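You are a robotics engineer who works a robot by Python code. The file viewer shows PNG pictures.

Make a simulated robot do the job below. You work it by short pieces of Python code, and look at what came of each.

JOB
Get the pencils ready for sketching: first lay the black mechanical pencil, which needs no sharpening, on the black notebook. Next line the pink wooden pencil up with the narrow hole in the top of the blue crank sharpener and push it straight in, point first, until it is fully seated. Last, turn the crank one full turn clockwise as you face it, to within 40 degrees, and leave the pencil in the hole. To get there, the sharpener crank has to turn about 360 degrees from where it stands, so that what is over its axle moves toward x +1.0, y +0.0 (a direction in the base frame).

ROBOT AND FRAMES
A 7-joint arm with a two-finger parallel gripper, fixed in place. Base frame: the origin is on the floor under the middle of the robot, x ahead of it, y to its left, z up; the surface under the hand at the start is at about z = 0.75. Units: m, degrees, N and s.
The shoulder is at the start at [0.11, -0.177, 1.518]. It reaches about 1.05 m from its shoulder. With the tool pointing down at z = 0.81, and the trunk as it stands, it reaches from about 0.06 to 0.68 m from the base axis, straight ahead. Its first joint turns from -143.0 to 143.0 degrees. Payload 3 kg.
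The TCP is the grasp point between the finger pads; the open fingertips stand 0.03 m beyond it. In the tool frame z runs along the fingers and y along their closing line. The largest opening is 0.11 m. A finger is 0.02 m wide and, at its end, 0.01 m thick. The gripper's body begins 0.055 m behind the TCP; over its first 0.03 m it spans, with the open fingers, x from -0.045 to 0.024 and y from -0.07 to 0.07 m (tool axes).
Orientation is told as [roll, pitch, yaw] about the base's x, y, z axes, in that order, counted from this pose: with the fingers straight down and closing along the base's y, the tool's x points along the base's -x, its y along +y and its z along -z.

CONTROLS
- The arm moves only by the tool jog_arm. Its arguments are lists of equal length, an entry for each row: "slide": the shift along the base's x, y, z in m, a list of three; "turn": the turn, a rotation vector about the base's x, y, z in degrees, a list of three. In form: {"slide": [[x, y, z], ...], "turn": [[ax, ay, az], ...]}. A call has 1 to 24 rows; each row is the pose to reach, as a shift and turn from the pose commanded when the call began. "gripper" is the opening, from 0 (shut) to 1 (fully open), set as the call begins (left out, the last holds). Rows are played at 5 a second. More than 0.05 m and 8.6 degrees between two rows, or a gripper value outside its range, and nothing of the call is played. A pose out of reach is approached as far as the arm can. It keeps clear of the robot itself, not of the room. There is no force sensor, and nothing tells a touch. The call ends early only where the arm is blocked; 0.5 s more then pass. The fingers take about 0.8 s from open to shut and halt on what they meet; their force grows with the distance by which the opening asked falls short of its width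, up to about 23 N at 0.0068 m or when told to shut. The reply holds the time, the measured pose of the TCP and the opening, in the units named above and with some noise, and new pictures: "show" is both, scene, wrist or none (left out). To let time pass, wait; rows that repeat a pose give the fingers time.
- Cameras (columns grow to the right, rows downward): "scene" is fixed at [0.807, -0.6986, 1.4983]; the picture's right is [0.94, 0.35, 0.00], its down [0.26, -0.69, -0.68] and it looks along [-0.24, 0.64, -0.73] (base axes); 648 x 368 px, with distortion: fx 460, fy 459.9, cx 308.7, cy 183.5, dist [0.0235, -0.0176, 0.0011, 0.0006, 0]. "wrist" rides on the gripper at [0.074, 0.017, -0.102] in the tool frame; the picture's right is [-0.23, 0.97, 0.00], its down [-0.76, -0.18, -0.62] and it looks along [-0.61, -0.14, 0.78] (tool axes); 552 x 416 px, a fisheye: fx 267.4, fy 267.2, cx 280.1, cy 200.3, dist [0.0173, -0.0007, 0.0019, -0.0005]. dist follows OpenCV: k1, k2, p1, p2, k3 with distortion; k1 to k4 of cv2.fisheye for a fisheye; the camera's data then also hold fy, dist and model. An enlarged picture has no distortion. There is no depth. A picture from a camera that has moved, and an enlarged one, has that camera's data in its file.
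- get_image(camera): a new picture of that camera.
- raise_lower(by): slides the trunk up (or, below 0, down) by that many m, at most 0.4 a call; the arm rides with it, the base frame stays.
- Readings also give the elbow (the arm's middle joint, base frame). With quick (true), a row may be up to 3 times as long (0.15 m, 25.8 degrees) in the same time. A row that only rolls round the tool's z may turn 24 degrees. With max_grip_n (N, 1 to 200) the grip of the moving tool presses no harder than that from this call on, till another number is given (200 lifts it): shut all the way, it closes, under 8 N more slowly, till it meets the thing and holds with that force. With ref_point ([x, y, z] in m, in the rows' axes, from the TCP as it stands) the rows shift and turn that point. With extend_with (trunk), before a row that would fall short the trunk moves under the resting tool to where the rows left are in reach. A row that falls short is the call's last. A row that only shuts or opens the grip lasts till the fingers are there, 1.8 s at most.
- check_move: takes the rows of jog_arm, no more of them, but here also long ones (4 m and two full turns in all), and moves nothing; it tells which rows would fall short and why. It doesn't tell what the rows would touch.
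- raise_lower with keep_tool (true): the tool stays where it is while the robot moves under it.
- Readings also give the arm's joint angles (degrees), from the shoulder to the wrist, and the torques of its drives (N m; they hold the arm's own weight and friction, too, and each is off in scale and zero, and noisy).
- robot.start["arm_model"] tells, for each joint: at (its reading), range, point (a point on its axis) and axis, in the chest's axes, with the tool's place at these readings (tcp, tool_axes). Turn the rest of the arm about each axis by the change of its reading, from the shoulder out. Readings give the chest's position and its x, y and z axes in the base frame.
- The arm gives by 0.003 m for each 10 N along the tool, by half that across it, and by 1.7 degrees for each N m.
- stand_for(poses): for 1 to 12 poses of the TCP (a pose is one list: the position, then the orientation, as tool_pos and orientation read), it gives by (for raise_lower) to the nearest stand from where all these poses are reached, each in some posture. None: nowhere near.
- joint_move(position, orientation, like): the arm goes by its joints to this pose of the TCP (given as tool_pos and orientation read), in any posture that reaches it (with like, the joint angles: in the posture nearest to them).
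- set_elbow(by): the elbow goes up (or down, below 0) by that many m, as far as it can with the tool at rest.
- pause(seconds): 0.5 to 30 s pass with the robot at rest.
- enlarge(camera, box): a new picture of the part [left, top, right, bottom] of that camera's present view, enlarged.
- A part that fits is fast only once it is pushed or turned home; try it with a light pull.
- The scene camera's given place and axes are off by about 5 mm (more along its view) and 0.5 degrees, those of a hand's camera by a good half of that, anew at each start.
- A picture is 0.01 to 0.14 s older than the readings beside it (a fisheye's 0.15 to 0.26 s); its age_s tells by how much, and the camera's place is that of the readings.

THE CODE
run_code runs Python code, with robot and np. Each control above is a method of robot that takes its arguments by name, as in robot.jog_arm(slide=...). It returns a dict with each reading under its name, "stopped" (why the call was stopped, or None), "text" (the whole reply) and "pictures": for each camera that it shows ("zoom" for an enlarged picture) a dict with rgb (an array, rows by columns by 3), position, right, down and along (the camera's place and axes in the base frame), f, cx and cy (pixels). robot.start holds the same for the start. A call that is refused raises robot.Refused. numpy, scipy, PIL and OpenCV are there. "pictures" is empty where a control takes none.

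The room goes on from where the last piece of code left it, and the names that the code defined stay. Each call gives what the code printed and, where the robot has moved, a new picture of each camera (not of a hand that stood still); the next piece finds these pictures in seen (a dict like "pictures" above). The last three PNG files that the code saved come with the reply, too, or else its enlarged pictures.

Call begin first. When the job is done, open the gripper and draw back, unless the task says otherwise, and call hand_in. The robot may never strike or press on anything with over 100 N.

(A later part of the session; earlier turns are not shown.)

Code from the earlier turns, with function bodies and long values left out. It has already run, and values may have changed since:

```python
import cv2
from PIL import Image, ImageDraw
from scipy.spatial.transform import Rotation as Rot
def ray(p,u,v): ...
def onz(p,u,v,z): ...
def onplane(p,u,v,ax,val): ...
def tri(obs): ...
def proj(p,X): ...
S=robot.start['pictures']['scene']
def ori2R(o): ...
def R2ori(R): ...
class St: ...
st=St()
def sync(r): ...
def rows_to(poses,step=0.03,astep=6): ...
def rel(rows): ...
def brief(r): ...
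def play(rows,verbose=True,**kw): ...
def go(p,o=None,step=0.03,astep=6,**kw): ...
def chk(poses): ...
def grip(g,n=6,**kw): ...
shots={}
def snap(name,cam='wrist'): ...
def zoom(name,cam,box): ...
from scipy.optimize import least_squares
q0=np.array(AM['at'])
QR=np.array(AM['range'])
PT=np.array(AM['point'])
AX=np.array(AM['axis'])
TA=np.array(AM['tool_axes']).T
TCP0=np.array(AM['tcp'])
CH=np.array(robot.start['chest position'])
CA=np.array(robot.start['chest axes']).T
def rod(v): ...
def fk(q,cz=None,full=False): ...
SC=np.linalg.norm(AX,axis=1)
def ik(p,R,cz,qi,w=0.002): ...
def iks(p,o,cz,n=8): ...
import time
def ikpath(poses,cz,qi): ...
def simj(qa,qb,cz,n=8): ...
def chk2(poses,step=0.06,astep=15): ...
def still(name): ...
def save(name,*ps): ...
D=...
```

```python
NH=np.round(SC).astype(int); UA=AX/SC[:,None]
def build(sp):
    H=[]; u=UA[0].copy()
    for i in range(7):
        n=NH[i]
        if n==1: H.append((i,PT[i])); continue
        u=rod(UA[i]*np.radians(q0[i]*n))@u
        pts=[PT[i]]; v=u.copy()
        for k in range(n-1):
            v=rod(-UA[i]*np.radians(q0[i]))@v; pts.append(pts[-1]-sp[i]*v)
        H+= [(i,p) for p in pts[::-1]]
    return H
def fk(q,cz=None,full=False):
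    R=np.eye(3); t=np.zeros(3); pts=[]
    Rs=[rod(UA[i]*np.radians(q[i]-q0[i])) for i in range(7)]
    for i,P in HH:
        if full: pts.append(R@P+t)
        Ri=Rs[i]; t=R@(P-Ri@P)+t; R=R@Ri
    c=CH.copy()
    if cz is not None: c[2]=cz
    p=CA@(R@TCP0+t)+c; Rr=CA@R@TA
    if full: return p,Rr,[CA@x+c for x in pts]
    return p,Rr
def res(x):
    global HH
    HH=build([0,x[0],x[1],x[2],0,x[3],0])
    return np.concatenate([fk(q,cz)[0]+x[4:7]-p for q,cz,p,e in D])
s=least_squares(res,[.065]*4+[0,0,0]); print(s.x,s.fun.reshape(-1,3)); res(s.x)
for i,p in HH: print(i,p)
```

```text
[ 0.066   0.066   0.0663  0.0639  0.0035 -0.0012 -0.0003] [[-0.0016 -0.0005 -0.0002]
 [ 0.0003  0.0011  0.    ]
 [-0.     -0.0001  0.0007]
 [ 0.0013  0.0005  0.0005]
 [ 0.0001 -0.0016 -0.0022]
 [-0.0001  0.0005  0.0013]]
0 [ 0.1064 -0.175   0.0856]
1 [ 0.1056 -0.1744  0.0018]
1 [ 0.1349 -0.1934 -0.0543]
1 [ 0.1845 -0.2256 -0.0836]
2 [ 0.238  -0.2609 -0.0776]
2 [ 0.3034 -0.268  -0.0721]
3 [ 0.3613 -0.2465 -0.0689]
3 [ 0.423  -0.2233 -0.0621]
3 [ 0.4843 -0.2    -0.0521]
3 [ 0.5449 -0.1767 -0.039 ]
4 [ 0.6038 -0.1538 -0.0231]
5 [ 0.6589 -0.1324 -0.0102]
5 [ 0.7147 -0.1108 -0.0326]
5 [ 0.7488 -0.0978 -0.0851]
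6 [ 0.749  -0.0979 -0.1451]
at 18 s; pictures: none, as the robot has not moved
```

```python
for cz in [1.48,1.42,1.36,1.3,1.24]:
    print(cz)
    ikpath([([0.6,0.0,0.85],[0,-20,86]),([0.6,0.0,0.775],[0,-20,86]),([0.72,0.02,0.85],[0,-20,40]),([0.8,0.035,0.85],[0,-20,10]),([0.8,0.035,0.79],[0,-20,10])],cz,[25,28,-25,-8,10,-15,-60])
zoom('z9m','wrist',[205,20,395,135]); print(shots['z9m']['rgb'].shape)
```

```text
1.48
[0.6  0.   0.85] [  0. -20.  86.] 0.0 [ 38.  24. -29. -10.   6. -11. -73.]
[0.6   0.    0.775] [  0. -20.  86.] 0.0 [ 23.  20. -18.  -6.   4. -12. -81.]
[0.72 0.02 0.85] [  0. -20.  40.] 0.0 [ 10.  23. -15.  -5.  -4. -11. -21.]
[0.8   0.035 0.85 ] [ -0. -20.  10.] 0.0387 [-18.  21.  -0.  -0.  -4. -13.  11.]
[0.8   0.035 0.79 ] [ -0. -20.  10.] 0.069 [-18.  20.  -0.  -0.  -4. -11.  11.]
1.42
[0.6  0.   0.85] [  0. -20.  86.] 0.0001 [ 38.  31. -35. -13.  37. -10. -84.]
[0.6   0.    0.775] [  0. -20.  86.] 0.0 [ 37.  23. -28.  -9.   3. -11. -73.]
[0.72 0.02 0.85] [  0. -20.  40.] 0.0 [ 28.  23. -26.  -4. -14. -14. -11.]
[0.8   0.035 0.85 ] [ -0. -20.  10.] 0.0127 [-18.  23.  -0.  -0.  -4. -16.  10.]
[0.8   0.035 0.79 ] [ -0. -20.  10.] 0.0387 [-18.  21.  -0.  -0.  -4. -13.  11.]
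1.36
[0.6  0.   0.85] [  0. -20.  86.] 0.0118 [  29.   37.  -36.  -17.   72.  -12. -105.]
[0.6   0.    0.775] [  0. -20.  86.] 0.0001 [ 38.  29. -34. -13.  28. -10. -80.]
[0.72 0.02 0.85] [  0. -20.  40.] 0.0001 [ 34.  28. -32.  -7.  -3. -13.  -9.]
[0.8   0.035 0.85 ] [ -0. -20.  10.] 0.0 [ -1.  23. -11.   2. -13. -20.  16.]
[0.8   0.035 0.79 ] [ -0. -20.  10.] 0.0127 [-18.  23.  -0.  -0.  -4. -16.  10.]
1.3
[0.6  0.   0.85] [  0. -20.  86.] 0.0439 [ 33.  37. -36. -14.  58. -15. -90.]
[0.6   0.    0.775] [  0. -20.  86.] 0.0057 [  29.   36.  -36.  -17.   71.  -11. -106.]
[0.72 0.02 0.85] [  0. -20.  40.] 0.0002 [ 34.  34. -36. -10.  21. -12. -15.]
[0.8   0.035 0.85 ] [ -0. -20.  10.] 0.0 [ 11.  23. -19.   4. -18. -24.  17.]
[0.8   0.035 0.79 ] [ -0. -20.  10.] 0.0 [ -2.  23. -10.   3. -13. -21.  14.]
1.24
[0.6  0.   0.85] [  0. -20.  86.] 0.0679 [ 37.  37. -36. -10.  47. -20. -78.]
[0.6   0.    0.775] [  0. -20.  86.] 0.0363 [ 32.  37. -36. -15.  61. -14. -94.]
[0.72 0.02 0.85] [  0. -20.  40.] 0.0155 [ 33.  37. -36.  -9.  29. -15. -17.]
[0.8   0.035 0.85 ] [ -0. -20.  10.] 0.0001 [ 18.  25. -25.   4. -18. -26.  19.]
[0.8   0.035 0.79 ] [ -0. -20.  10.] 0.0 [ 10.  23. -19.   5. -19. -24.  16.]
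(552, 552, 3)
at 18 s; pictures: 051_zoom.png
```

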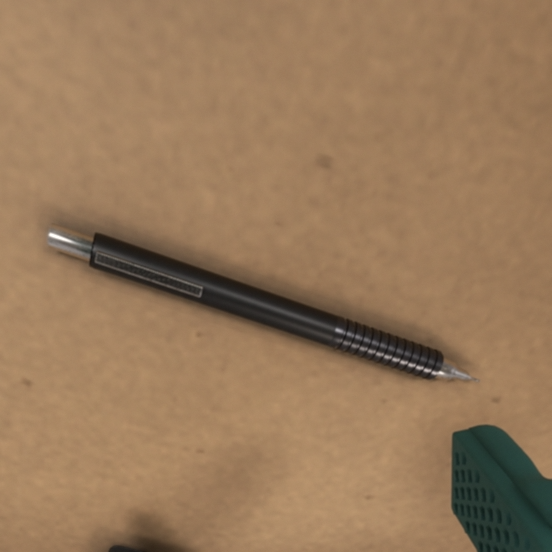

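```python
r=robot.raise_lower(by=0.06,keep_tool=True); sync(r); brief(r); print(r['chest position'])
go([0.61,-0.015,0.87],[0,-10,55]); still('w10')
go([0.6,-0.02,0.86],[0,-20,86]); still('w11')
save('a',shots['w10'],shots['w11'])
```

```text
t 19.3 pos [0.6183, -0.0181, 0.8672] ori [1.5, -5.4, 26.9] w 0.1104 q [14.6, 32.0, -25.3, -16.6, 13.5, -7.5, -3.0] tq [0.13, 15.33, 1.68, 3.04, -0.16, 0.03, 0.01] elb [0.515, -0.0753, 1.2964] stopped: None
[0.004, -0.0013, 1.4554]
t 21.5 pos [0.6099, -0.0171, 0.8701] ori [0.3, -10.0, 54.4] w 0.1104 q [34.0, 30.3, -35.8, -13.5, 8.9, -9.0, -24.5] tq [0.56, 10.65, 1.54, 3.34, 0.07, 0.19, 0.04] elb [0.4941, -0.1192, 1.2849] stopped: None
t 24.2 pos [0.5995, -0.0206, 0.8617] ori [0.1, -20.0, 85.8] w 0.1104 q [44.7, 26.3, -34.2, -11.4, 14.1, -10.7, -74.7] tq [0.26, 10.34, -1.19, 3.71, 0.16, 0.14, 0.09] elb [0.4885, -0.1797, 1.2548] stopped: None
at 25 s; pictures: scene, wrist, a.png
```

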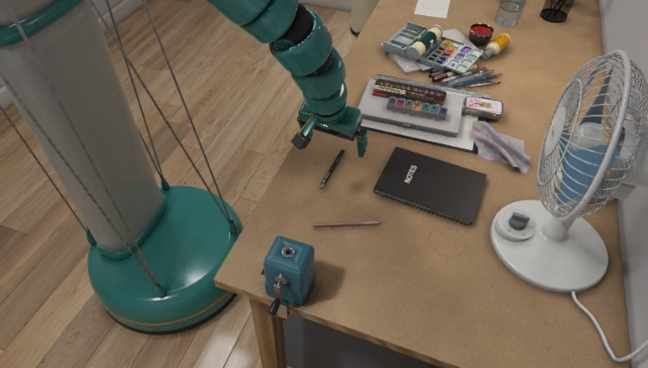

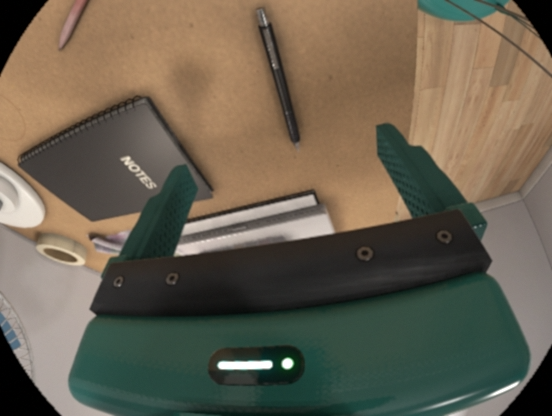

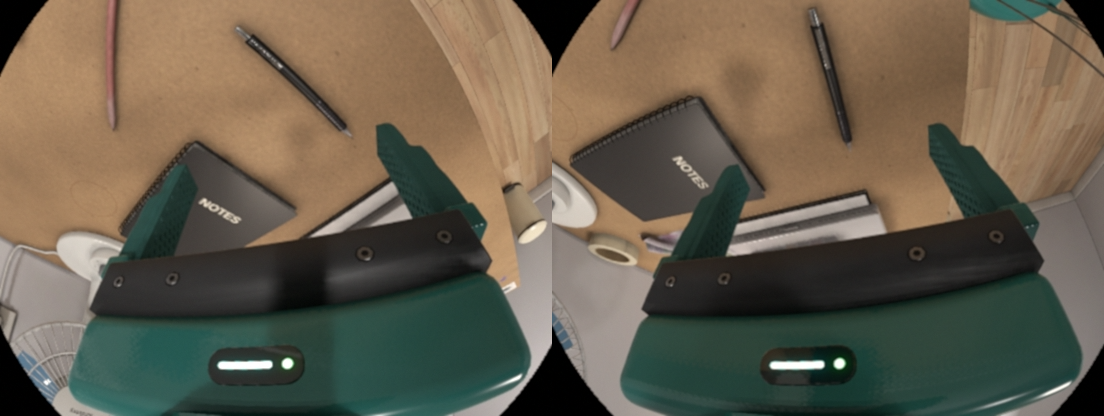

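```python
def projv(p,X):
    X=np.asarray(X,float); d=X-p['position']; c=np.stack([d@p['right'],d@p['down'],d@p['along']],-1)
    f=p['f']; fy=p.get('fy',f); m=p.get('model')
    if m=='fisheye':
        r=np.hypot(c[...,0],c[...,1])+1e-12; t=np.arctan2(r,c[...,2]); k=p['dist']
        td=t*(1+k[0]*t**2+k[1]*t**4+k[2]*t**6+k[3]*t**8)
        return np.stack([p['cx']+f*td*c[...,0]/r,p['cy']+fy*td*c[...,1]/r],-1)
    x=c[...,0]/c[...,2]; y=c[...,1]/c[...,2]
    if m=='radial':
        k1,k2,p1,p2,k3=p['dist']; r2=x*x+y*y; g=1+k1*r2+k2*r2**2+k3*r2**3
        x,y=x*g+2*p1*x*y+p2*(r2+2*x*x), y*g+p1*(r2+2*y*y)+2*p2*x*y
    return np.stack([p['cx']+f*x,p['cy']+fy*y],-1)
X0,X1,Y0,Y1,RES=0.48,0.96,-0.36,0.16,0.001
gx,gy=np.meshgrid(np.arange(X0,X1,RES),np.arange(Y1,Y0,-RES))
def ortho(p,z):
    uv=projv(p,np.stack([gx,gy,np.full_like(gx,z)],-1)).astype(np.float32)
    return cv2.remap(p['rgb'],uv[...,0],uv[...,1],cv2.INTER_CUBIC)
names=['w2','w4','w5','w6','w7','w9','w10','w11']
O={n:ortho(shots[n],0.75) for n in names}
Image.fromarray(np.vstack([np.hstack([O[n] for n in names[:4]]),np.hstack([O[n] for n in names[4:]])])).save('a.png')
```

```text
at 25 s; pictures: a.png
```

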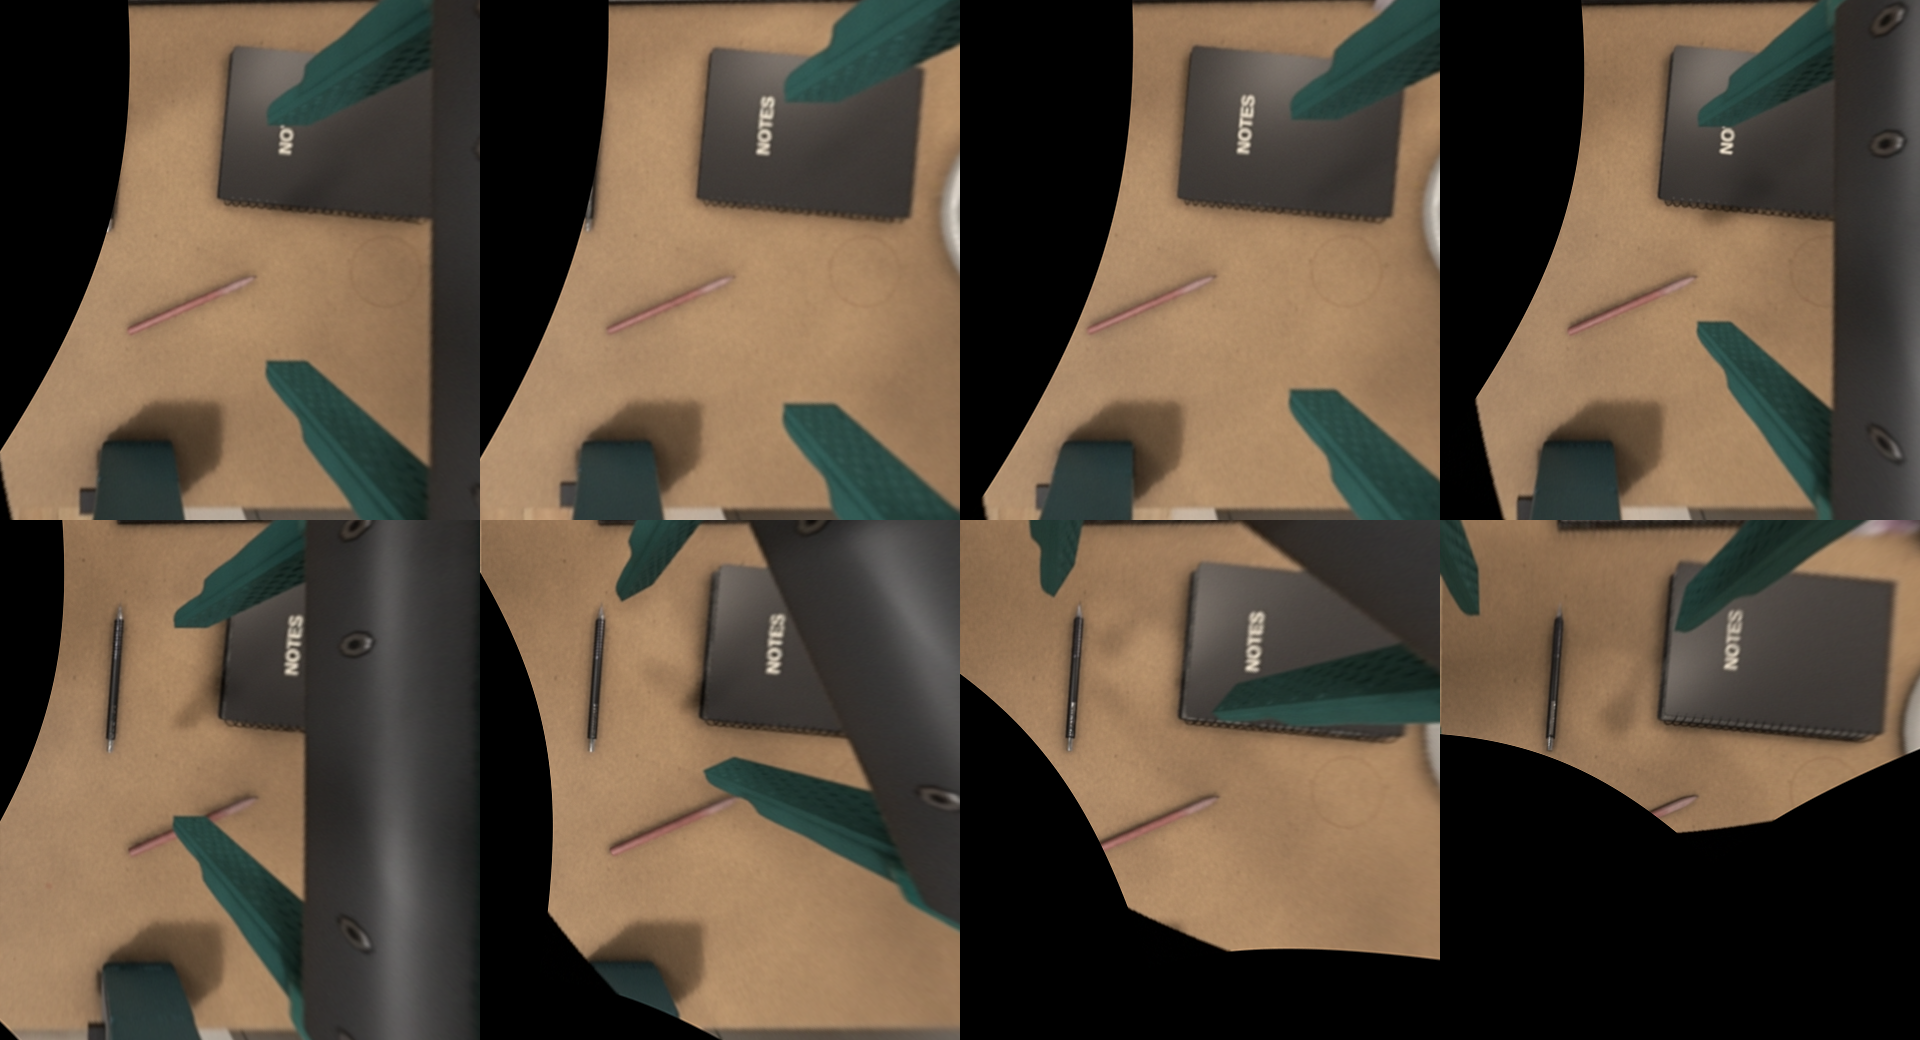

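```python
def g2px(x,y): return (x-X0)/RES,(Y1-y)/RES
allw=['w0','w1','w2','w4','w5','w6','w7','w8','w9','w10','w11']
OG={n:cv2.cvtColor(ortho(shots[n],0.754),cv2.COLOR_RGB2GRAY).astype(np.float32) for n in allw}
OC={n:ortho(shots[n],0.754).astype(np.float32) for n in allw}
feats={'ptip':('w6',253,279,12),'pend':('w6',131,331,12),'mtip':('w9',120,93,13),'mend':('w9',111,226,13),'N':('w5',285,147,13),'S':('w5',288,102,13),'nbc':('w5',220,198,12),'nbc2':('w5',233,48,12),'shad':('w5',220,403,14)}
OBS=[]
for fn,(ref,u,v,h) in feats.items():
    T=OC[ref][v-h:v+h+1,u-h:u+h+1]
    for n in allw:
        m=9; I=OC[n][v-h-m:v+h+m+1,u-h-m:u+h+m+1]
        c=cv2.matchTemplate(I,T,cv2.TM_CCOEFF_NORMED); _,mx,_,(a,b)=cv2.minMaxLoc(c)
        if mx>0.85 and 0<a<2*m and 0<b<2*m:
            da=0.5*(c[b,a-1]-c[b,a+1])/(c[b,a-1]-2*mx+c[b,a+1]); db=0.5*(c[b-1,a]-c[b+1,a])/(c[b-1,a]-2*mx+c[b+1,a])
            X=np.array([X0+(u+a-m+da)*RES,Y1-(v+b-m+db)*RES,0.754])
            OBS.append((fn,n,projv(shots[n],X)))
print({f:[n for g,n,_ in OBS if g==f] for f in feats})
def corr(p,c):
    # c: rotation (cam axes, rad) and shift (cam axes)
    A=np.stack([p['right'],p['down'],p['along']],1); B=A@rod(c[:3]); q=dict(p)
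    q['right'],q['down'],q['along']=B.T; q['position']=p['position']+A@c[3:6]; return q
FN=list(feats)
def resb(x):
    out=[]
    cp={n:corr(shots[n],x[:6]) for n in allw}
    for fn,n,uv in OBS:
        i=FN.index(fn); out.append((projv(cp[n],x[6+3*i:9+3*i])-uv)/0.4)
    return np.r_[np.concatenate(out),x[:3]/np.radians(0.3),x[3:6]/0.003]
x0=np.r_[np.zeros(6),np.concatenate([[X0+feats[f][1]*RES,Y1-feats[f][2]*RES,0.754] for f in FN])]
s=least_squares(resb,x0,loss='soft_l1'); print(np.degrees(s.x[:3]),s.x[3:6],np.sqrt(np.mean(s.fun**2)), np.sqrt(np.diag(np.linalg.inv(s.jac.T@s.jac)))[:12])
for i,f in enumerate(FN): print(f,s.x[6+3*i:9+3*i])
WC=s.x[:6].copy()
```

```text
{'ptip': ['w2', 'w4', 'w5', 'w6', 'w7', 'w10', 'w11'], 'pend': ['w2', 'w4', 'w5', 'w6', 'w7', 'w8', 'w9'], 'mtip': ['w7', 'w8', 'w9', 'w10', 'w11'], 'mend': ['w7', 'w8', 'w9', 'w10'], 'N': ['w0', 'w1', 'w2', 'w4', 'w5', 'w6', 'w7', 'w8', 'w9', 'w10', 'w11'], 'S': ['w0', 'w1', 'w4', 'w5', 'w7', 'w8', 'w9', 'w10', 'w11'], 'nbc': ['w0', 'w1', 'w2', 'w4', 'w5', 'w6', 'w7', 'w8', 'w9', 'w10', 'w11'], 'nbc2': ['w0', 'w1', 'w2', 'w4', 'w5', 'w6', 'w8', 'w9', 'w10', 'w11'], 'shad': ['w0', 'w1', 'w2', 'w4', 'w5', 'w6', 'w7', 'w8', 'w9']}
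[ 0.1773  0.1905 -0.1522] [ 0.0002 -0.0024  0.0041] 1.812786008186315 [0.002  0.0028 0.0018 0.0007 0.0024 0.002  0.0008 0.0008 0.0031 0.0006
 0.0009 0.0032]
ptip [ 0.7324 -0.1179  0.7503]
pend [ 0.611  -0.1716  0.7476]
mtip [0.5987 0.0676 0.7489]
mend [ 0.5901 -0.0652  0.7482]
N [0.7614 0.0119 0.7568]
S [0.7643 0.0558 0.7565]
nbc [ 0.7004 -0.0375  0.7446]
nbc2 [0.7112 0.1124 0.7497]
shad [ 0.701  -0.2451  0.744 ]
at 25 s; pictures: none, as the robot has not moved
```

```python
p=shots['w11']; R=ori2R(p['orientation']); T=np.array(p['tool_pos'])
za=zoom('fl','wrist',[160,145,220,205]); zb=zoom('fr','wrist',[355,110,415,170])
for z in (za,zb): print({k:v for k,v in z.items() if k!='rgb'})
ims=[]
for z,sy in ((za,-1),(zb,1)):
    im=z['rgb'].copy()
    for sx in (-1,1):
        X=T+R@np.array([sx*0.01,sy*0.0552,0.03])
        uv=projv(z,X); print(sx,sy,projv(p,X),projv(corr(p,WC),X),uv)
        cv2.circle(im,tuple(int(a) for a in uv),3,(255,0,0),-1)
    ims.append(im)
save('a',*ims)
```

```text
{'position': array([ 0.5743, -0.1234,  0.9316]), 'right': array([-0.9558,  0.283 ,  0.0789]), 'down': array([0.215 , 0.4904, 0.8446]), 'along': array([ 0.2004,  0.8242, -0.5296]), 'f': 2059.2, 'cx': 1012.6, 'cy': 487.7, 'age_s': 0.216, 'tool_pos': None, 'orientation': None}
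{'position': array([ 0.5743, -0.1234,  0.9316]), 'right': array([-0.9558,  0.283 ,  0.0789]), 'down': array([0.215 , 0.4904, 0.8446]), 'along': array([ 0.2004,  0.8242, -0.5296]), 'f': 1944.6, 'cx': -561.5, 'cy': 762.2, 'age_s': 0.216, 'tool_pos': None, 'orientation': None}
-1 -1 [197.6431 193.1969] [194.5059 197.4987] [357.6802 431.2413]
1 -1 [184.8315 167.112 ] [181.2494 170.9094] [244.1032 219.7836]
-1 1 [375.0788 159.0194] [376.6238 163.1922] [163.8927 446.6869]
1 1 [373.5925 127.9962] [375.4301 131.4354] [163.6888 200.9449]
at 25 s; pictures: a.png
```

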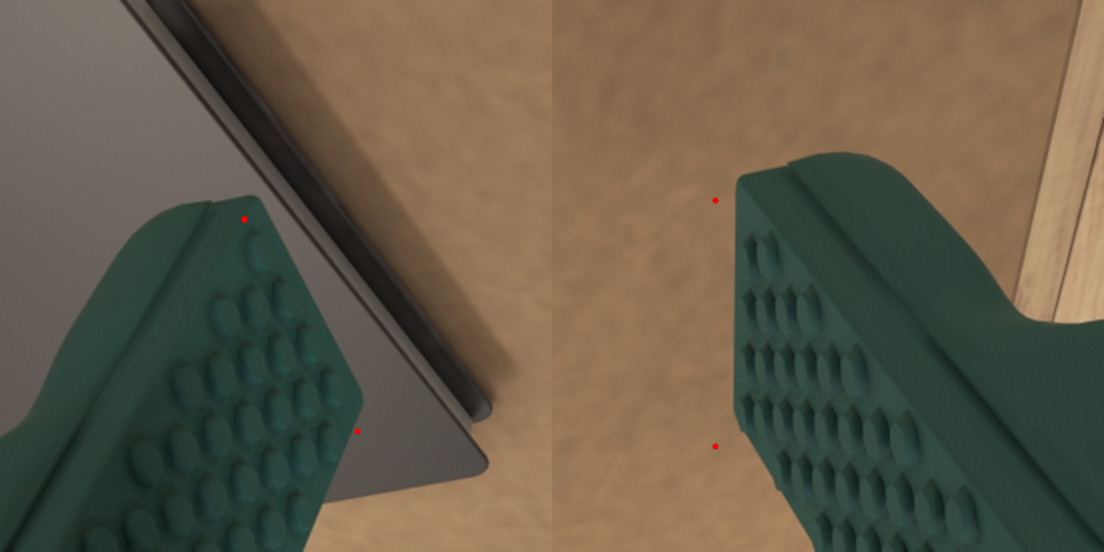

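```python
FO=[(za,1,-1,(260,194)),(za,-1,-1,(364,402)),(zb,1,1,(186,176)),(zb,-1,1,(182,413))]
pw=shots['w11']; Rw=ori2R(pw['orientation']); Tw=np.array(pw['tool_pos'])
# tool-frame camera, averaged over shots
cp=np.mean([ori2R(shots[n]['orientation']).T@(shots[n]['position']-shots[n]['tool_pos']) for n in ['w6','w7','w8','w9','w10','w11']],0)
cA=Rot.from_matrix([ori2R(shots[n]['orientation']).T@np.stack([shots[n][k] for k in('right','down','along')],1) for n in ['w6','w7','w8','w9','w10','w11']]).mean().as_matrix()
print(cp,cA)
def toolcam(p):
    q=dict(p); q['position']=cp.copy(); q['right'],q['down'],q['along']=cA.T; return q
def resc(x):
    hw,tz=x[-2:]
    o=[(projv(corr(toolcam(z),x[:6]),[sx*hw,sy*0.0552,tz])-uv)/3 for z,sx,sy,uv in FO]
    return np.r_[resb(x[:-2]),np.concatenate(o),(hw-0.01)/0.0005,(tz-0.03)/0.0007]
s=least_squares(resc,np.r_[x0,0.01,0.03],loss='soft_l1'); print(np.degrees(s.x[:3]),s.x[3:6],s.x[-2:],np.sqrt(np.mean(s.fun**2)), np.sqrt(np.diag(np.linalg.inv(s.jac.T@s.jac)))[:12],s.fun[-10:])
for i,f in enumerate(FN): print(f,s.x[6+3*i:9+3*i])
WC=s.x[:6].copy()
```

```text
[ 0.0739  0.0175 -0.1028] [[-0.2274 -0.7618 -0.6066]
 [ 0.9738 -0.1779 -0.1415]
 [-0.0001 -0.6229  0.7823]]
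[ 0.238   0.1613 -0.0466] [-0.0011  0.0015  0.0015] [0.0096 0.0298] 1.783761535965856 [0.0015 0.0023 0.0011 0.0004 0.0005 0.0006 0.0006 0.0004 0.001  0.0004
 0.0007 0.0013] [-0.5618  0.5882  0.7418 -0.2247 -1.0635 -0.2005 -0.2473  0.2971 -0.8665
 -0.3552]
ptip [ 0.7326 -0.119   0.7558]
pend [ 0.6116 -0.1728  0.7521]
mtip [0.5998 0.066  0.7541]
mend [ 0.5905 -0.066   0.7553]
N [0.7622 0.0104 0.7615]
S [0.7653 0.0542 0.7611]
nbc [ 0.7011 -0.0389  0.7495]
nbc2 [0.7124 0.111  0.7542]
shad [ 0.7014 -0.2463  0.7485]
at 25 s; pictures: none, as the robot has not moved
```

```python
def cw(p): return corr(p,WC)
go([0.5948,-0.002,0.81],[0,-15,86],gripper=0.33,step=0.02)
p=still('w12')
z=zoom('z12','wrist',[215,0,365,190])
z=cw(z)
```

```text
t 25.7 pos [0.5948, -0.0029, 0.8113] ori [0.3, -15.1, 85.8] w 0.0358 q [27.2, 25.2, -25.1, -11.6, 5.6, -9.4, -69.3] tq [0.91, 12.21, -1.82, 3.64, 0.03, -0.17, 0.04] elb [0.5003, -0.1383, 1.2175] stopped: None
at 26 s; pictures: scene, wrist, 065_zoom.png
```

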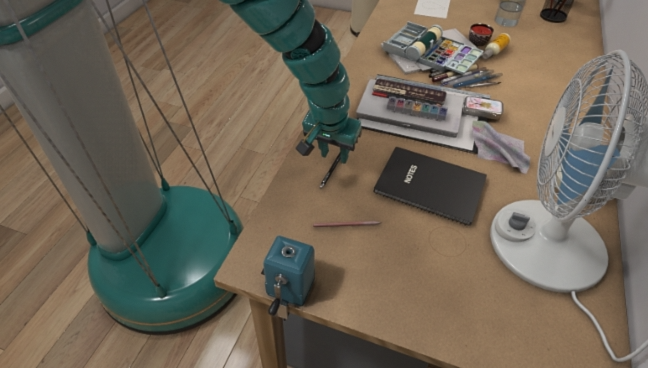

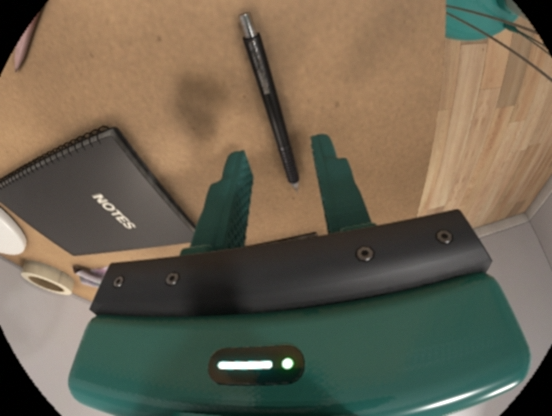

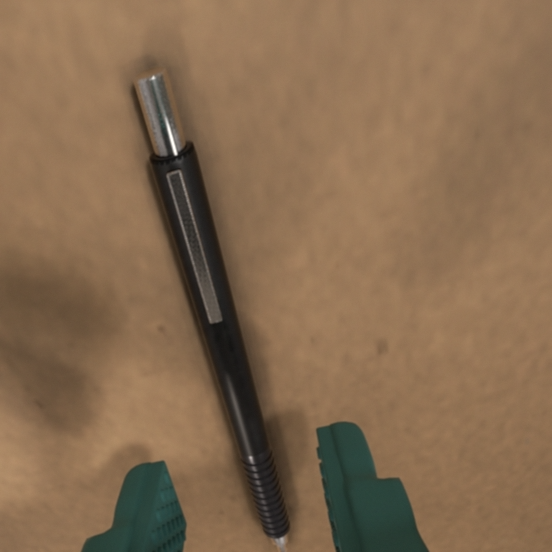

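```python
print(onz(z,150,78,0.7545),onz(z,172,155,0.7545),onz(z,276,532,0.7545), onz(z,150,156,0.7545),onz(z,193,149,0.7545))
z9=cw(shots['z9m'])
print(tri([(z,150,78),(z9,49,240)]),tri([(z,172,156),(z9,93,250)]),tri([(z,381,347),(z9,324,161)]))
go([0.5950,-0.002,0.7835],[0,-15,86],step=0.007)
p=still('w13'); print(p['tool_pos'],p['orientation'])
z=zoom('z13','wrist',[215,70,365,220]); zs=zoom('s13','scene',[290,130,380,200])
```

```text
[ 0.5906 -0.0698  0.7545] [ 0.5913 -0.0577  0.7545] [0.5997 0.0571 0.7545] [ 0.5954 -0.0588  0.7545] [ 0.5871 -0.0574  0.7545]
(array([ 0.5911, -0.07  ,  0.7568]), [0.0008, 0.0008]) (array([ 0.5917, -0.0575,  0.7548]), [0.0003, 0.0003]) (array([0.5563, 0.0026, 0.7474]), [0.0003, 0.0003])
t 27.4 pos [0.5961, -0.0021, 0.7839] ori [0.3, -15.0, 85.9] w 0.0358 q [23.2, 23.4, -21.3, -10.2, 1.5, -9.7, -70.2] tq [0.71, 14.28, -3.22, 3.17, 0.19, 0.1, 0.07] elb [0.4958, -0.1385, 1.1916] stopped: None
[0.596, -0.0023, 0.7839] [0.1, -15.0, 85.8]
at 28 s; pictures: scene, wrist, 070_zoom.png, 071_zoom.png
```

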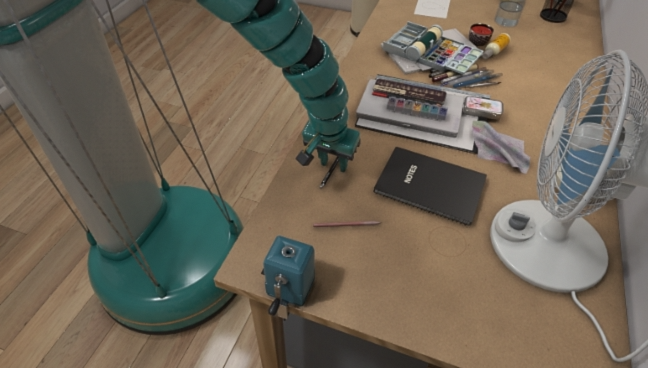

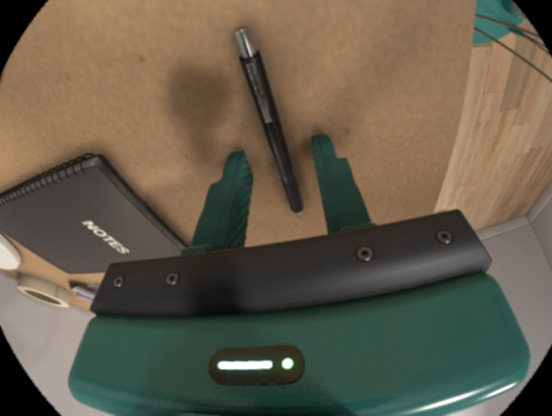

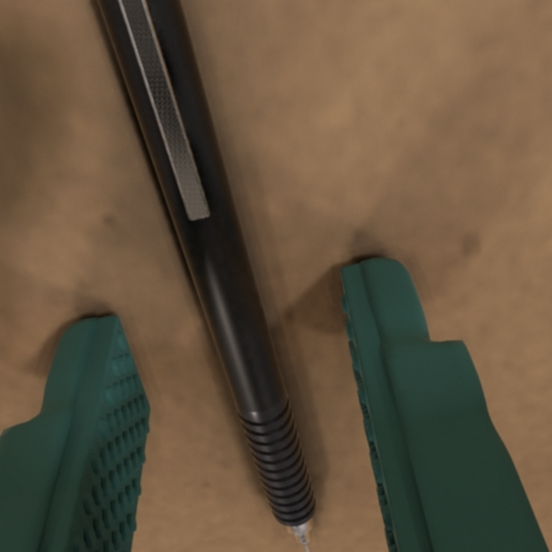

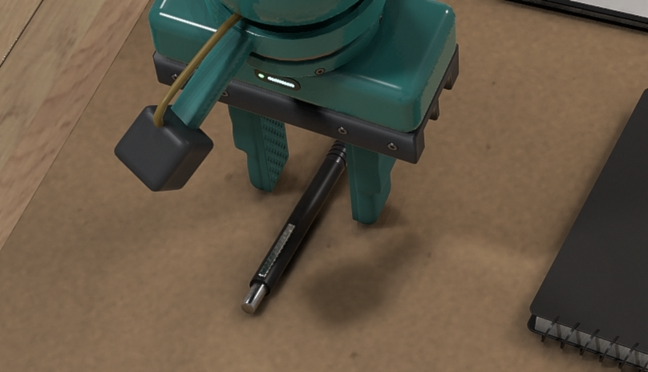

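```python
go([0.5945,-0.002,0.7823])
r=grip(0,n=8,max_grip_n=12)
zoom('z14','wrist',[215,70,365,220])
go([0.5945,-0.002,0.80],step=0.006)
go([0.61,0.0,0.84],step=0.02)
p=still('w15'); zoom('z15','wrist',[200,20,400,220]);
```

```text
t 28.3 pos [0.5936, -0.0026, 0.7832] ori [0.1, -15.0, 85.8] w 0.0358 q [23.2, 23.4, -21.2, -10.2, 1.5, -9.6, -70.2] tq [-0.26, 14.67, -2.35, 3.53, 0.09, 0.16, 0.0] elb [0.4971, -0.1345, 1.1934] stopped: None
t 31.7 pos [0.594, -0.0019, 0.7829] ori [0.3, -15.1, 85.8] w 0.0078 q [23.2, 23.3, -21.3, -10.2, 1.4, -9.6, -70.2] tq [0.31, 14.19, -2.91, 3.01, 0.15, 0.16, 0.09] elb [0.4971, -0.1345, 1.1934] stopped: None
t 32.7 pos [0.5933, -0.0019, 0.8014] ori [0.2, -15.2, 85.9] w 0.0078 q [25.9, 24.6, -23.9, -11.3, 4.0, -9.1, -69.3] tq [0.12, 13.65, -1.83, 2.89, 0.0, 0.21, -0.01] elb [0.4985, -0.1361, 1.2138] stopped: None
t 33.7 pos [0.6097, 0.0004, 0.8399] ori [0.2, -15.2, 85.9] w 0.0078 q [29.8, 26.4, -27.7, -11.3, 8.1, -10.5, -68.0] tq [0.1, 13.5, -1.23, 2.93, 0.08, 0.35, -0.05] elb [0.5046, -0.1367, 1.2442] stopped: None
at 34 s; pictures: scene, wrist, 075_zoom.png, 080_zoom.png
```

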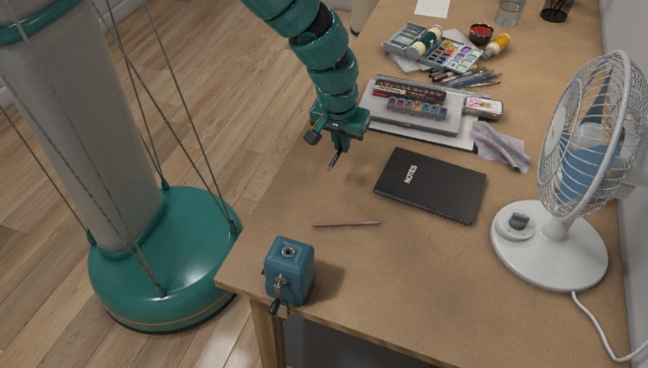

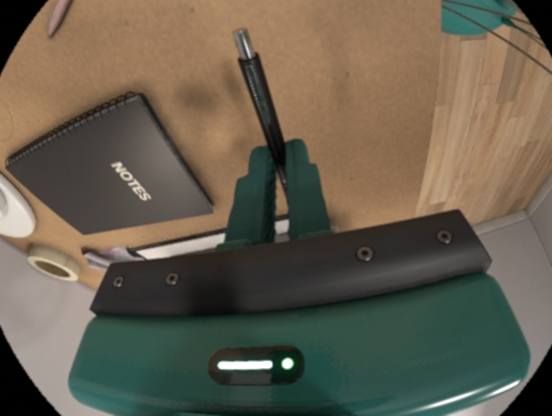

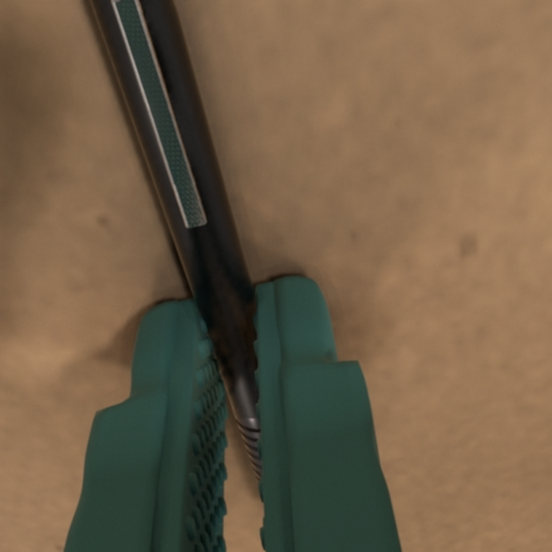

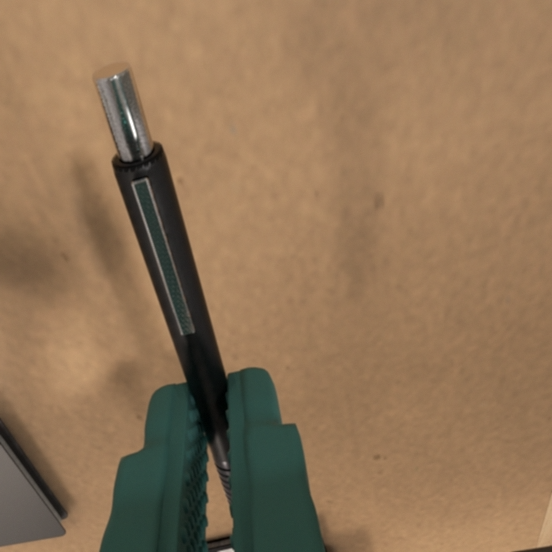

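```python
go([0.72,0.02,0.84],[0,-15,30])
r=robot.raise_lower(by=-0.16,keep_tool=True); brief(r); print(r['chest position']); st.last=r
chk2([([0.80,0.03,0.83],[0,-15,0]),([0.80,0.03,0.79],[0,-15,0])]);
```

```text
t 37.4 pos [0.7197, 0.0205, 0.8416] ori [0.0, -15.2, 29.8] w 0.0078 q [-11.9, 26.4, -3.1, -9.2, 4.2, -9.3, -15.4] tq [0.76, 19.73, 0.51, 3.99, -0.06, 0.27, 0.02] elb [0.5348, -0.059, 1.2364] stopped: None
t 43.6 pos [0.7211, 0.0194, 0.8415] ori [0.0, -15.1, 29.8] w 0.0078 q [5.7, 36.8, -20.4, -16.7, 27.8, -8.7, -18.6] tq [0.31, 18.83, 4.68, 3.84, -0.01, 0.26, -0.02] elb [0.5418, -0.0479, 1.239] stopped: None
[0.0023, -0.0019, 1.3062]
3 would fall short: row 3 (row 3: the arm can't take that pose from this posture; short by 0.011 m and 0.0 degrees; the last pose is in reach with the trunk moved by -0.05 m; with extend_with the robot looks for a place from which the rows are in reach)
at 44 s; pictures: scene, wrist
```

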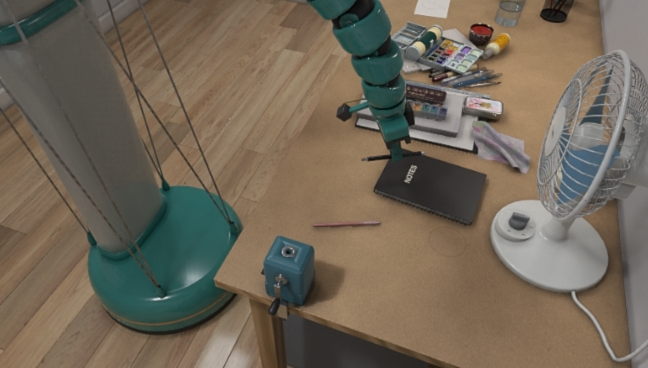

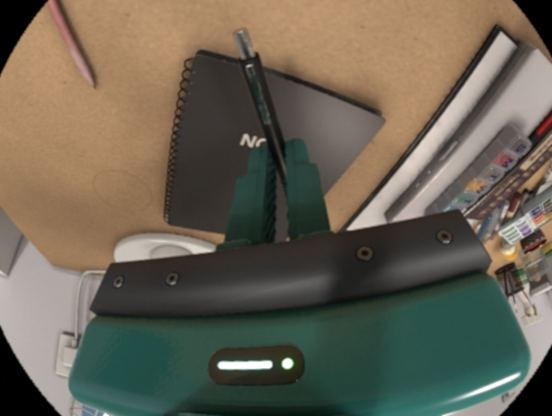

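```python
go([0.77,0.025,0.835],[0,-15,5])
r=robot.raise_lower(by=-0.07,keep_tool=True); brief(r); print(r['chest position']); st.last=r
c=chk2([([0.803,0.028,0.81],[0,-15,0]),([0.803,0.028,0.79],[0,-15,0])])
if 'every row' in c['text']:
    go([0.803,0.028,0.81],[0,-15,0],step=0.015)
    still('w16'); zoom('s16','scene',[360,120,500,230]);
```

```text
t 45.2 pos [0.7709, 0.0251, 0.836] ori [0.0, -15.0, 4.7] w 0.0078 q [3.0, 33.0, -16.2, -10.3, -2.4, -14.2, 26.6] tq [0.61, 20.3, 2.6, 4.34, -0.39, 0.23, 0.05] elb [0.5519, -0.0494, 1.1986] stopped: None
t 46.9 pos [0.7714, 0.0252, 0.8365] ori [0.0, -15.0, 4.8] w 0.0078 q [4.6, 37.0, -18.9, -12.5, 8.0, -14.6, 22.8] tq [0.49, 20.05, 4.74, 4.18, -0.33, 0.37, 0.02] elb [0.5462, -0.0442, 1.196] stopped: None
[0.0037, -0.0008, 1.229]
2 every row is in reach
t 48.5 pos [0.8033, 0.0298, 0.8096] ori [0.3, -14.8, -0.2] w 0.0078 q [3.5, 30.7, -15.2, -4.3, -6.3, -20.4, 29.6] tq [0.28, 21.5, 1.69, 5.62, -0.46, 0.26, 0.09] elb [0.5597, -0.0588, 1.124] stopped: None
at 49 s; pictures: scene, wrist, 092_zoom.png
```

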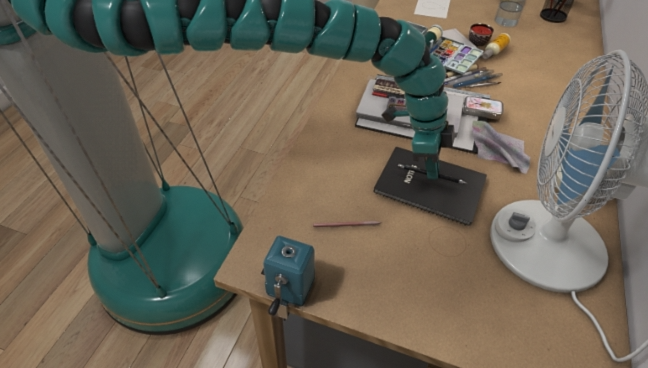

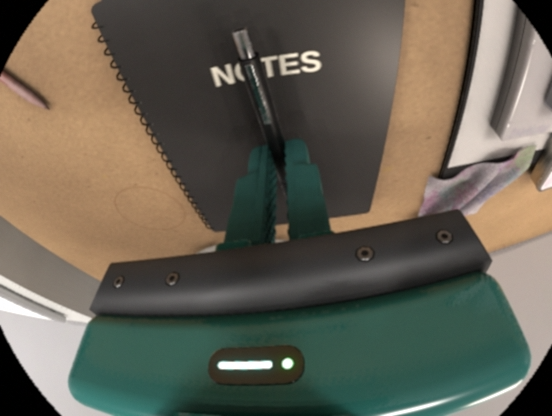

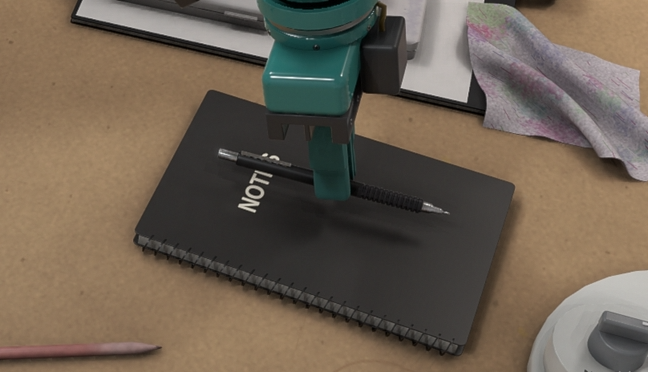

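```python
for zz in np.arange(0.756,0.767,0.001):
    sc=[]
    A=ortho(cw(shots['w16']),zz).astype(np.float32)
    for n in ['w5','w10','w11','w12','w13','w15','w9']:
        B=ortho(cw(shots[n]),zz).astype(np.float32)
        a=np.concatenate([A[95:118,272:298].ravel(),A[143:160,270:296].ravel()]); b=np.concatenate([B[95:118,272:298].ravel(),B[143:160,270:296].ravel()])
        sc.append(np.corrcoef(a,b)[0,1])
    print(round(zz,3),np.round(sc,2),np.mean(sc).round(3))
```

```text
0.756 [0.44 0.45 0.51 0.44 0.11 0.48 0.41] 0.405
0.757 [0.49 0.51 0.53 0.54 0.18 0.44 0.5 ] 0.455
0.758 [0.54 0.56 0.54 0.65 0.29 0.41 0.6 ] 0.512
0.759 [0.6  0.62 0.55 0.72 0.41 0.4  0.69] 0.572
0.76 [0.67 0.67 0.57 0.71 0.54 0.41 0.77] 0.619
0.761 [0.73 0.7  0.56 0.59 0.67 0.4  0.79] 0.634
0.762 [0.78 0.69 0.49 0.42 0.71 0.34 0.77] 0.601
0.763 [0.81 0.64 0.39 0.27 0.57 0.25 0.7 ] 0.519
0.764 [0.82 0.55 0.29 0.19 0.35 0.18 0.6 ] 0.425
0.765 [0.81 0.44 0.24 0.15 0.2  0.15 0.48] 0.353
0.766 [0.78 0.35 0.21 0.12 0.15 0.15 0.39] 0.308
0.767 [0.75 0.3  0.19 0.08 0.11 0.15 0.33] 0.273
at 49 s; pictures: none, as the robot has not moved
```

```python
go([0.803,0.028,0.7945],[0,-15,0],step=0.004)
still('w17'); zoom('s17','scene',[380,140,480,210])
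grip(0.12,n=5); grip(0.3,n=5)
go([0.80,0.028,0.83],step=0.01)
still('w18'); zoom('s18','scene',[360,120,500,230]);
```

```text
t 50.2 pos [0.8019, 0.0291, 0.7952] ori [0.3, -14.8, -0.2] w 0.0078 q [2.4, 29.7, -14.3, -3.6, -7.7, -20.5, 29.2] tq [0.56, 8.29, 1.95, 0.61, -0.18, -1.8, 0.07] elb [0.5612, -0.0532, 1.1118] stopped: None
t 52.3 pos [0.8018, 0.03, 0.7947] ori [-0.1, -14.8, 0.0] w 0.0128 q [2.0, 29.6, -14.1, -3.5, -8.2, -20.6, 29.4] tq [0.12, 15.69, 1.06, 1.95, -0.3, 0.3, 0.04] elb [0.5575, -0.0559, 1.108] stopped: None
t 54.5 pos [0.8038, 0.03, 0.7947] ori [0.2, -15.3, -0.1] w 0.0331 q [2.6, 30.0, -14.6, -4.0, -7.9, -20.1, 29.8] tq [0.74, 20.1, 1.01, 4.49, -0.24, 0.25, -0.02] elb [0.5588, -0.0543, 1.1149] stopped: None
t 55.7 pos [0.8, 0.028, 0.8304] ori [0.0, -15.4, -0.1] w 0.0331 q [5.4, 32.7, -17.1, -6.2, -3.4, -19.5, 30.7] tq [-0.04, 19.56, 2.32, 3.41, -0.41, 0.44, 0.05] elb [0.5576, -0.0578, 1.1495] stopped: None
at 56 s; pictures: scene, wrist, 097_zoom.png, 103_zoom.png
```

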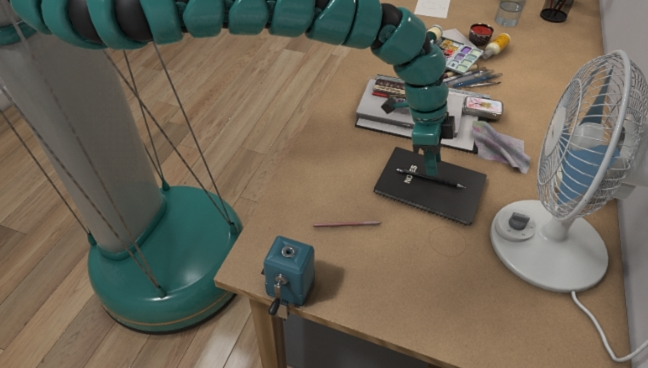

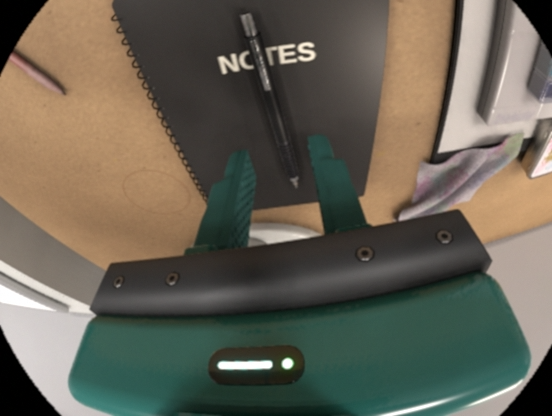

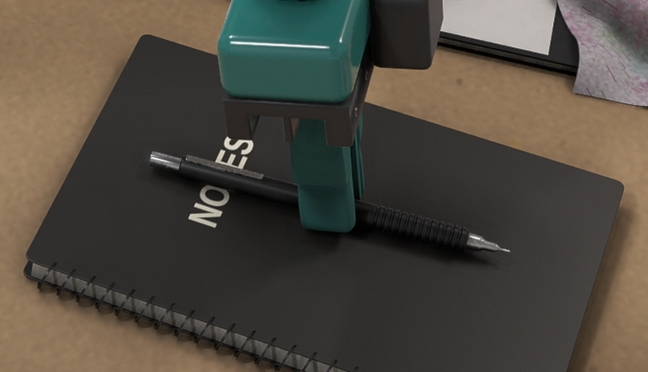

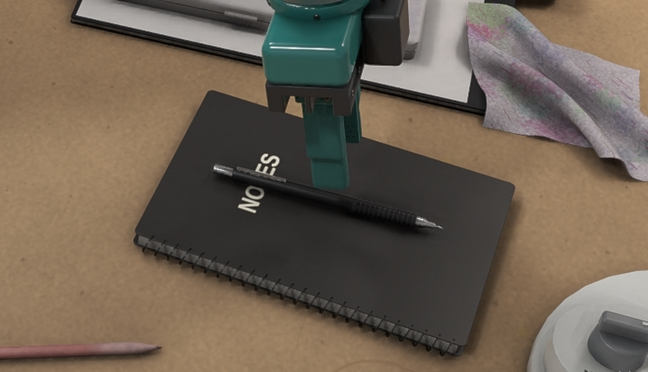

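```python
def marg(q): return np.min(np.minimum(q-QR[:,0],QR[:,1]-q)*SC)
def best(p,o,cz,n=5):
    s=iks(p,o,cz,n); ok=[x for x in s if x[0]<0.001]
    if not ok: return 'X %.3f'%s[0][0]
    ok.sort(key=lambda x:-marg(x[1])); return '%s m=%d'%(ok[0][1].astype(int),marg(ok[0][1]))
t=time.time()
for cz in [1.49,1.40]:
    print('cz',cz)
    print(' pick1',best([0.632,-0.164,0.78],[0,25,-156],cz))
    for yaw in [-120,-90,-60,-30,0,30,60,90]:
        print(' ins1',yaw,best([0.62,-0.306,0.99],[0,-65,yaw],cz,3),'|',best([0.62,-0.306,0.92],[0,-65,yaw],cz,3))
    for pit in [45,60,90]:
        print(' crank',pit,best([0.62,-0.40,0.78],[0,pit,-90],cz,3),'|',best([0.62,-0.40,0.87],[0,pit,-90],cz,3))
print(time.time()-t)
```

```text
cz 1.49
 pick1 [ 39   4 -19  13 -19 -19 131] m=33
 ins1 -120 X 0.016 | X 0.045
 ins1 -90 [ 13  10 -18  12 -95 -32  98] m=20 | [-32  22  11  -8 121  24 -41] m=36
 ins1 -60 [ -6   3  -6  23 -72 -24  69] m=44 | [ 16   3 -17  17  80  18 -95] m=37
 ins1 -30 [ -3  -2   5  28 -32 -18  46] m=36 | [  -2   -1    3   23  137   13 -123] m=27
 ins1 0 [ 11  -2  16  27  34 -11  -1] m=39 | [ 35  -2  -7  24  39 -14 -61] m=52
 ins1 30 [ 27   3  12  23  81 -21 -66] m=47 | [ 25   3  10  18  83 -20 -82] m=51
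 ins1 60 [  6   9  22  11 -77  31  81] m=23 | [  78   15  -19    1   38  -27 -120] m=33
 ins1 90 X 0.011 | X 0.041
 crank 45 X 0.092 | X 0.050
 crank 60 X 0.131 | X 0.088
 crank 90 X 0.210 | X 0.164
cz 1.4
 pick1 [ 13   4  -8  23  -1 -28 143] m=29
 ins1 -120 [-16  29   5  -8 -48 -34 136] m=14 | X 0.008
 ins1 -90 [   8   10  -19   17 -100  -33   81] m=17 | [ 10  10 -17  14 -94 -33  93] m=17
 ins1 -60 [ -2   4 -14  27 -81 -24  50] m=40 | [   9    2  -19   22   87   20 -116] m=33
 ins1 -30 [   0   -1    3   32  154   23 -150] m=10 | X 0.031
 ins1 0 [ 20  -1  17  32  35 -17   3] m=20 | [ 13  -2  17  28  34 -13   1] m=36
 ins1 30 [ 25   3  20  26 -92  21 132] m=31 | [ 18   2  20  23  93 -19 -62] m=31
 ins1 60 [ 16   9  21  17 -77  32 100] m=20 | [ 19   9  17  15  95 -32 -92] m=20
 ins1 90 [  61   26  -15   -4   48  -34 -125] m=14 | X 0.004
 crank 45 X 0.051 | X 0.016
 crank 60 X 0.088 | X 0.049
 crank 90 X 0.162 | X 0.120
26.99884557723999
at 56 s; pictures: none, as the robot has not moved
```

```python
t=time.time()
for cz in [1.3,1.2,1.1]:
    print('cz',cz)
    for pit in [30,45,60,90]:
        print(' crank',pit,best([0.665,-0.40,0.82],[0,pit,-90],cz,3),'|',best([0.62,-0.40,0.78],[0,pit,-90],cz,3),'|',best([0.62,-0.40,0.87],[0,pit,-90],cz,3))
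print(time.time()-t)
```

```text
cz 1.3
 crank 30 [ 43  27  -6  -2  24 -29  56] m=29 | [ 61  26 -17  -3  20 -27  57] m=33 | [ 75  29 -27  -3  25 -29  64] m=17
 crank 45 X 0.026 | X 0.012 | [ 57  28 -12  -4  35 -32  52] m=20
 crank 60 X 0.058 | X 0.046 | X 0.018
 crank 90 X 0.122 | X 0.116 | X 0.085
cz 1.2
 crank 30 [ 63  29 -20  -1  26 -32  68] m=20 | [ 77  29 -28  -3  26 -29  65] m=15 | [ 84  30 -32   0  30 -34  73] m=7
 crank 45 X 0.002 | [ 60  29 -13  -4  35 -32  54] m=20 | [ 73  31 -22  -3  42 -35  63] m=11
 crank 60 X 0.031 | X 0.015 | [ 51  30  -5  -3  46 -39  54] m=0
 crank 90 X 0.090 | X 0.083 | X 0.064
cz 1.1
 crank 30 [ 68  32 -23   0  34 -35  74] m=11 | [ 84  31 -32   1  30 -34  74] m=7 | [ 84  32 -31   3  37 -38  81] m=2
 crank 45 [ 54  32 -11  -2  42 -37  64] m=5 | [  73   32  -23   -3 -137   34 -117] m=14 | [ 77  33 -24   0  49 -38  74] m=2
 crank 60 X 0.017 | [ 53  30  -6  -4  47 -38  55] m=2 | [ 64  34 -14  -5  55 -39  62] m=0
 crank 90 X 0.070 | X 0.062 | X 0.054
16.966906785964966
at 56 s; pictures: none, as the robot has not moved
```

```python
print(onplane(S,552,140,1,-0.06),onplane(S,552,140,1,0.0))
go([0.775,0.0,0.84],[0,-15,0],gripper=1.0)
r=robot.raise_lower(by=0.24); sync(r); brief(r); print(r['chest position'])
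chk2([([0.70,-0.15,0.97],[0,-10,0]),([0.62,-0.30,0.95],[0,-10,0])])
chk2([([0.70,-0.15,0.97],[0,-10,0]),([0.62,-0.30,0.95],[0,-10,0]),([0.56,-0.40,0.90],[0,-40,0])]);
```

```text
[ 0.9726 -0.06    1.0141] [0.9882 0.     0.9686]
t 57.5 pos [0.7742, -0.0011, 0.8411] ori [0.1, -14.9, -0.2] w 0.11 q [23.9, 32.7, -28.4, -4.9, -1.7, -20.6, 34.1] tq [-0.11, 16.34, 2.77, 4.93, -0.43, 0.26, 0.01] elb [0.5392, -0.0958, 1.1537] stopped: None
t 60.9 pos [0.7752, -0.0009, 1.0804] ori [0.0, -14.9, -0.2] w 0.11 q [23.9, 32.6, -28.5, -4.9, -2.0, -20.6, 34.3] tq [0.7, 16.18, 3.05, 4.9, -0.33, 0.29, 0.04] elb [0.5362, -0.0974, 1.3972] stopped: None
[0.0042, -0.0016, 1.4735]
7 every row is in reach
10 every row is in reach
at 61 s; pictures: scene, wrist
```

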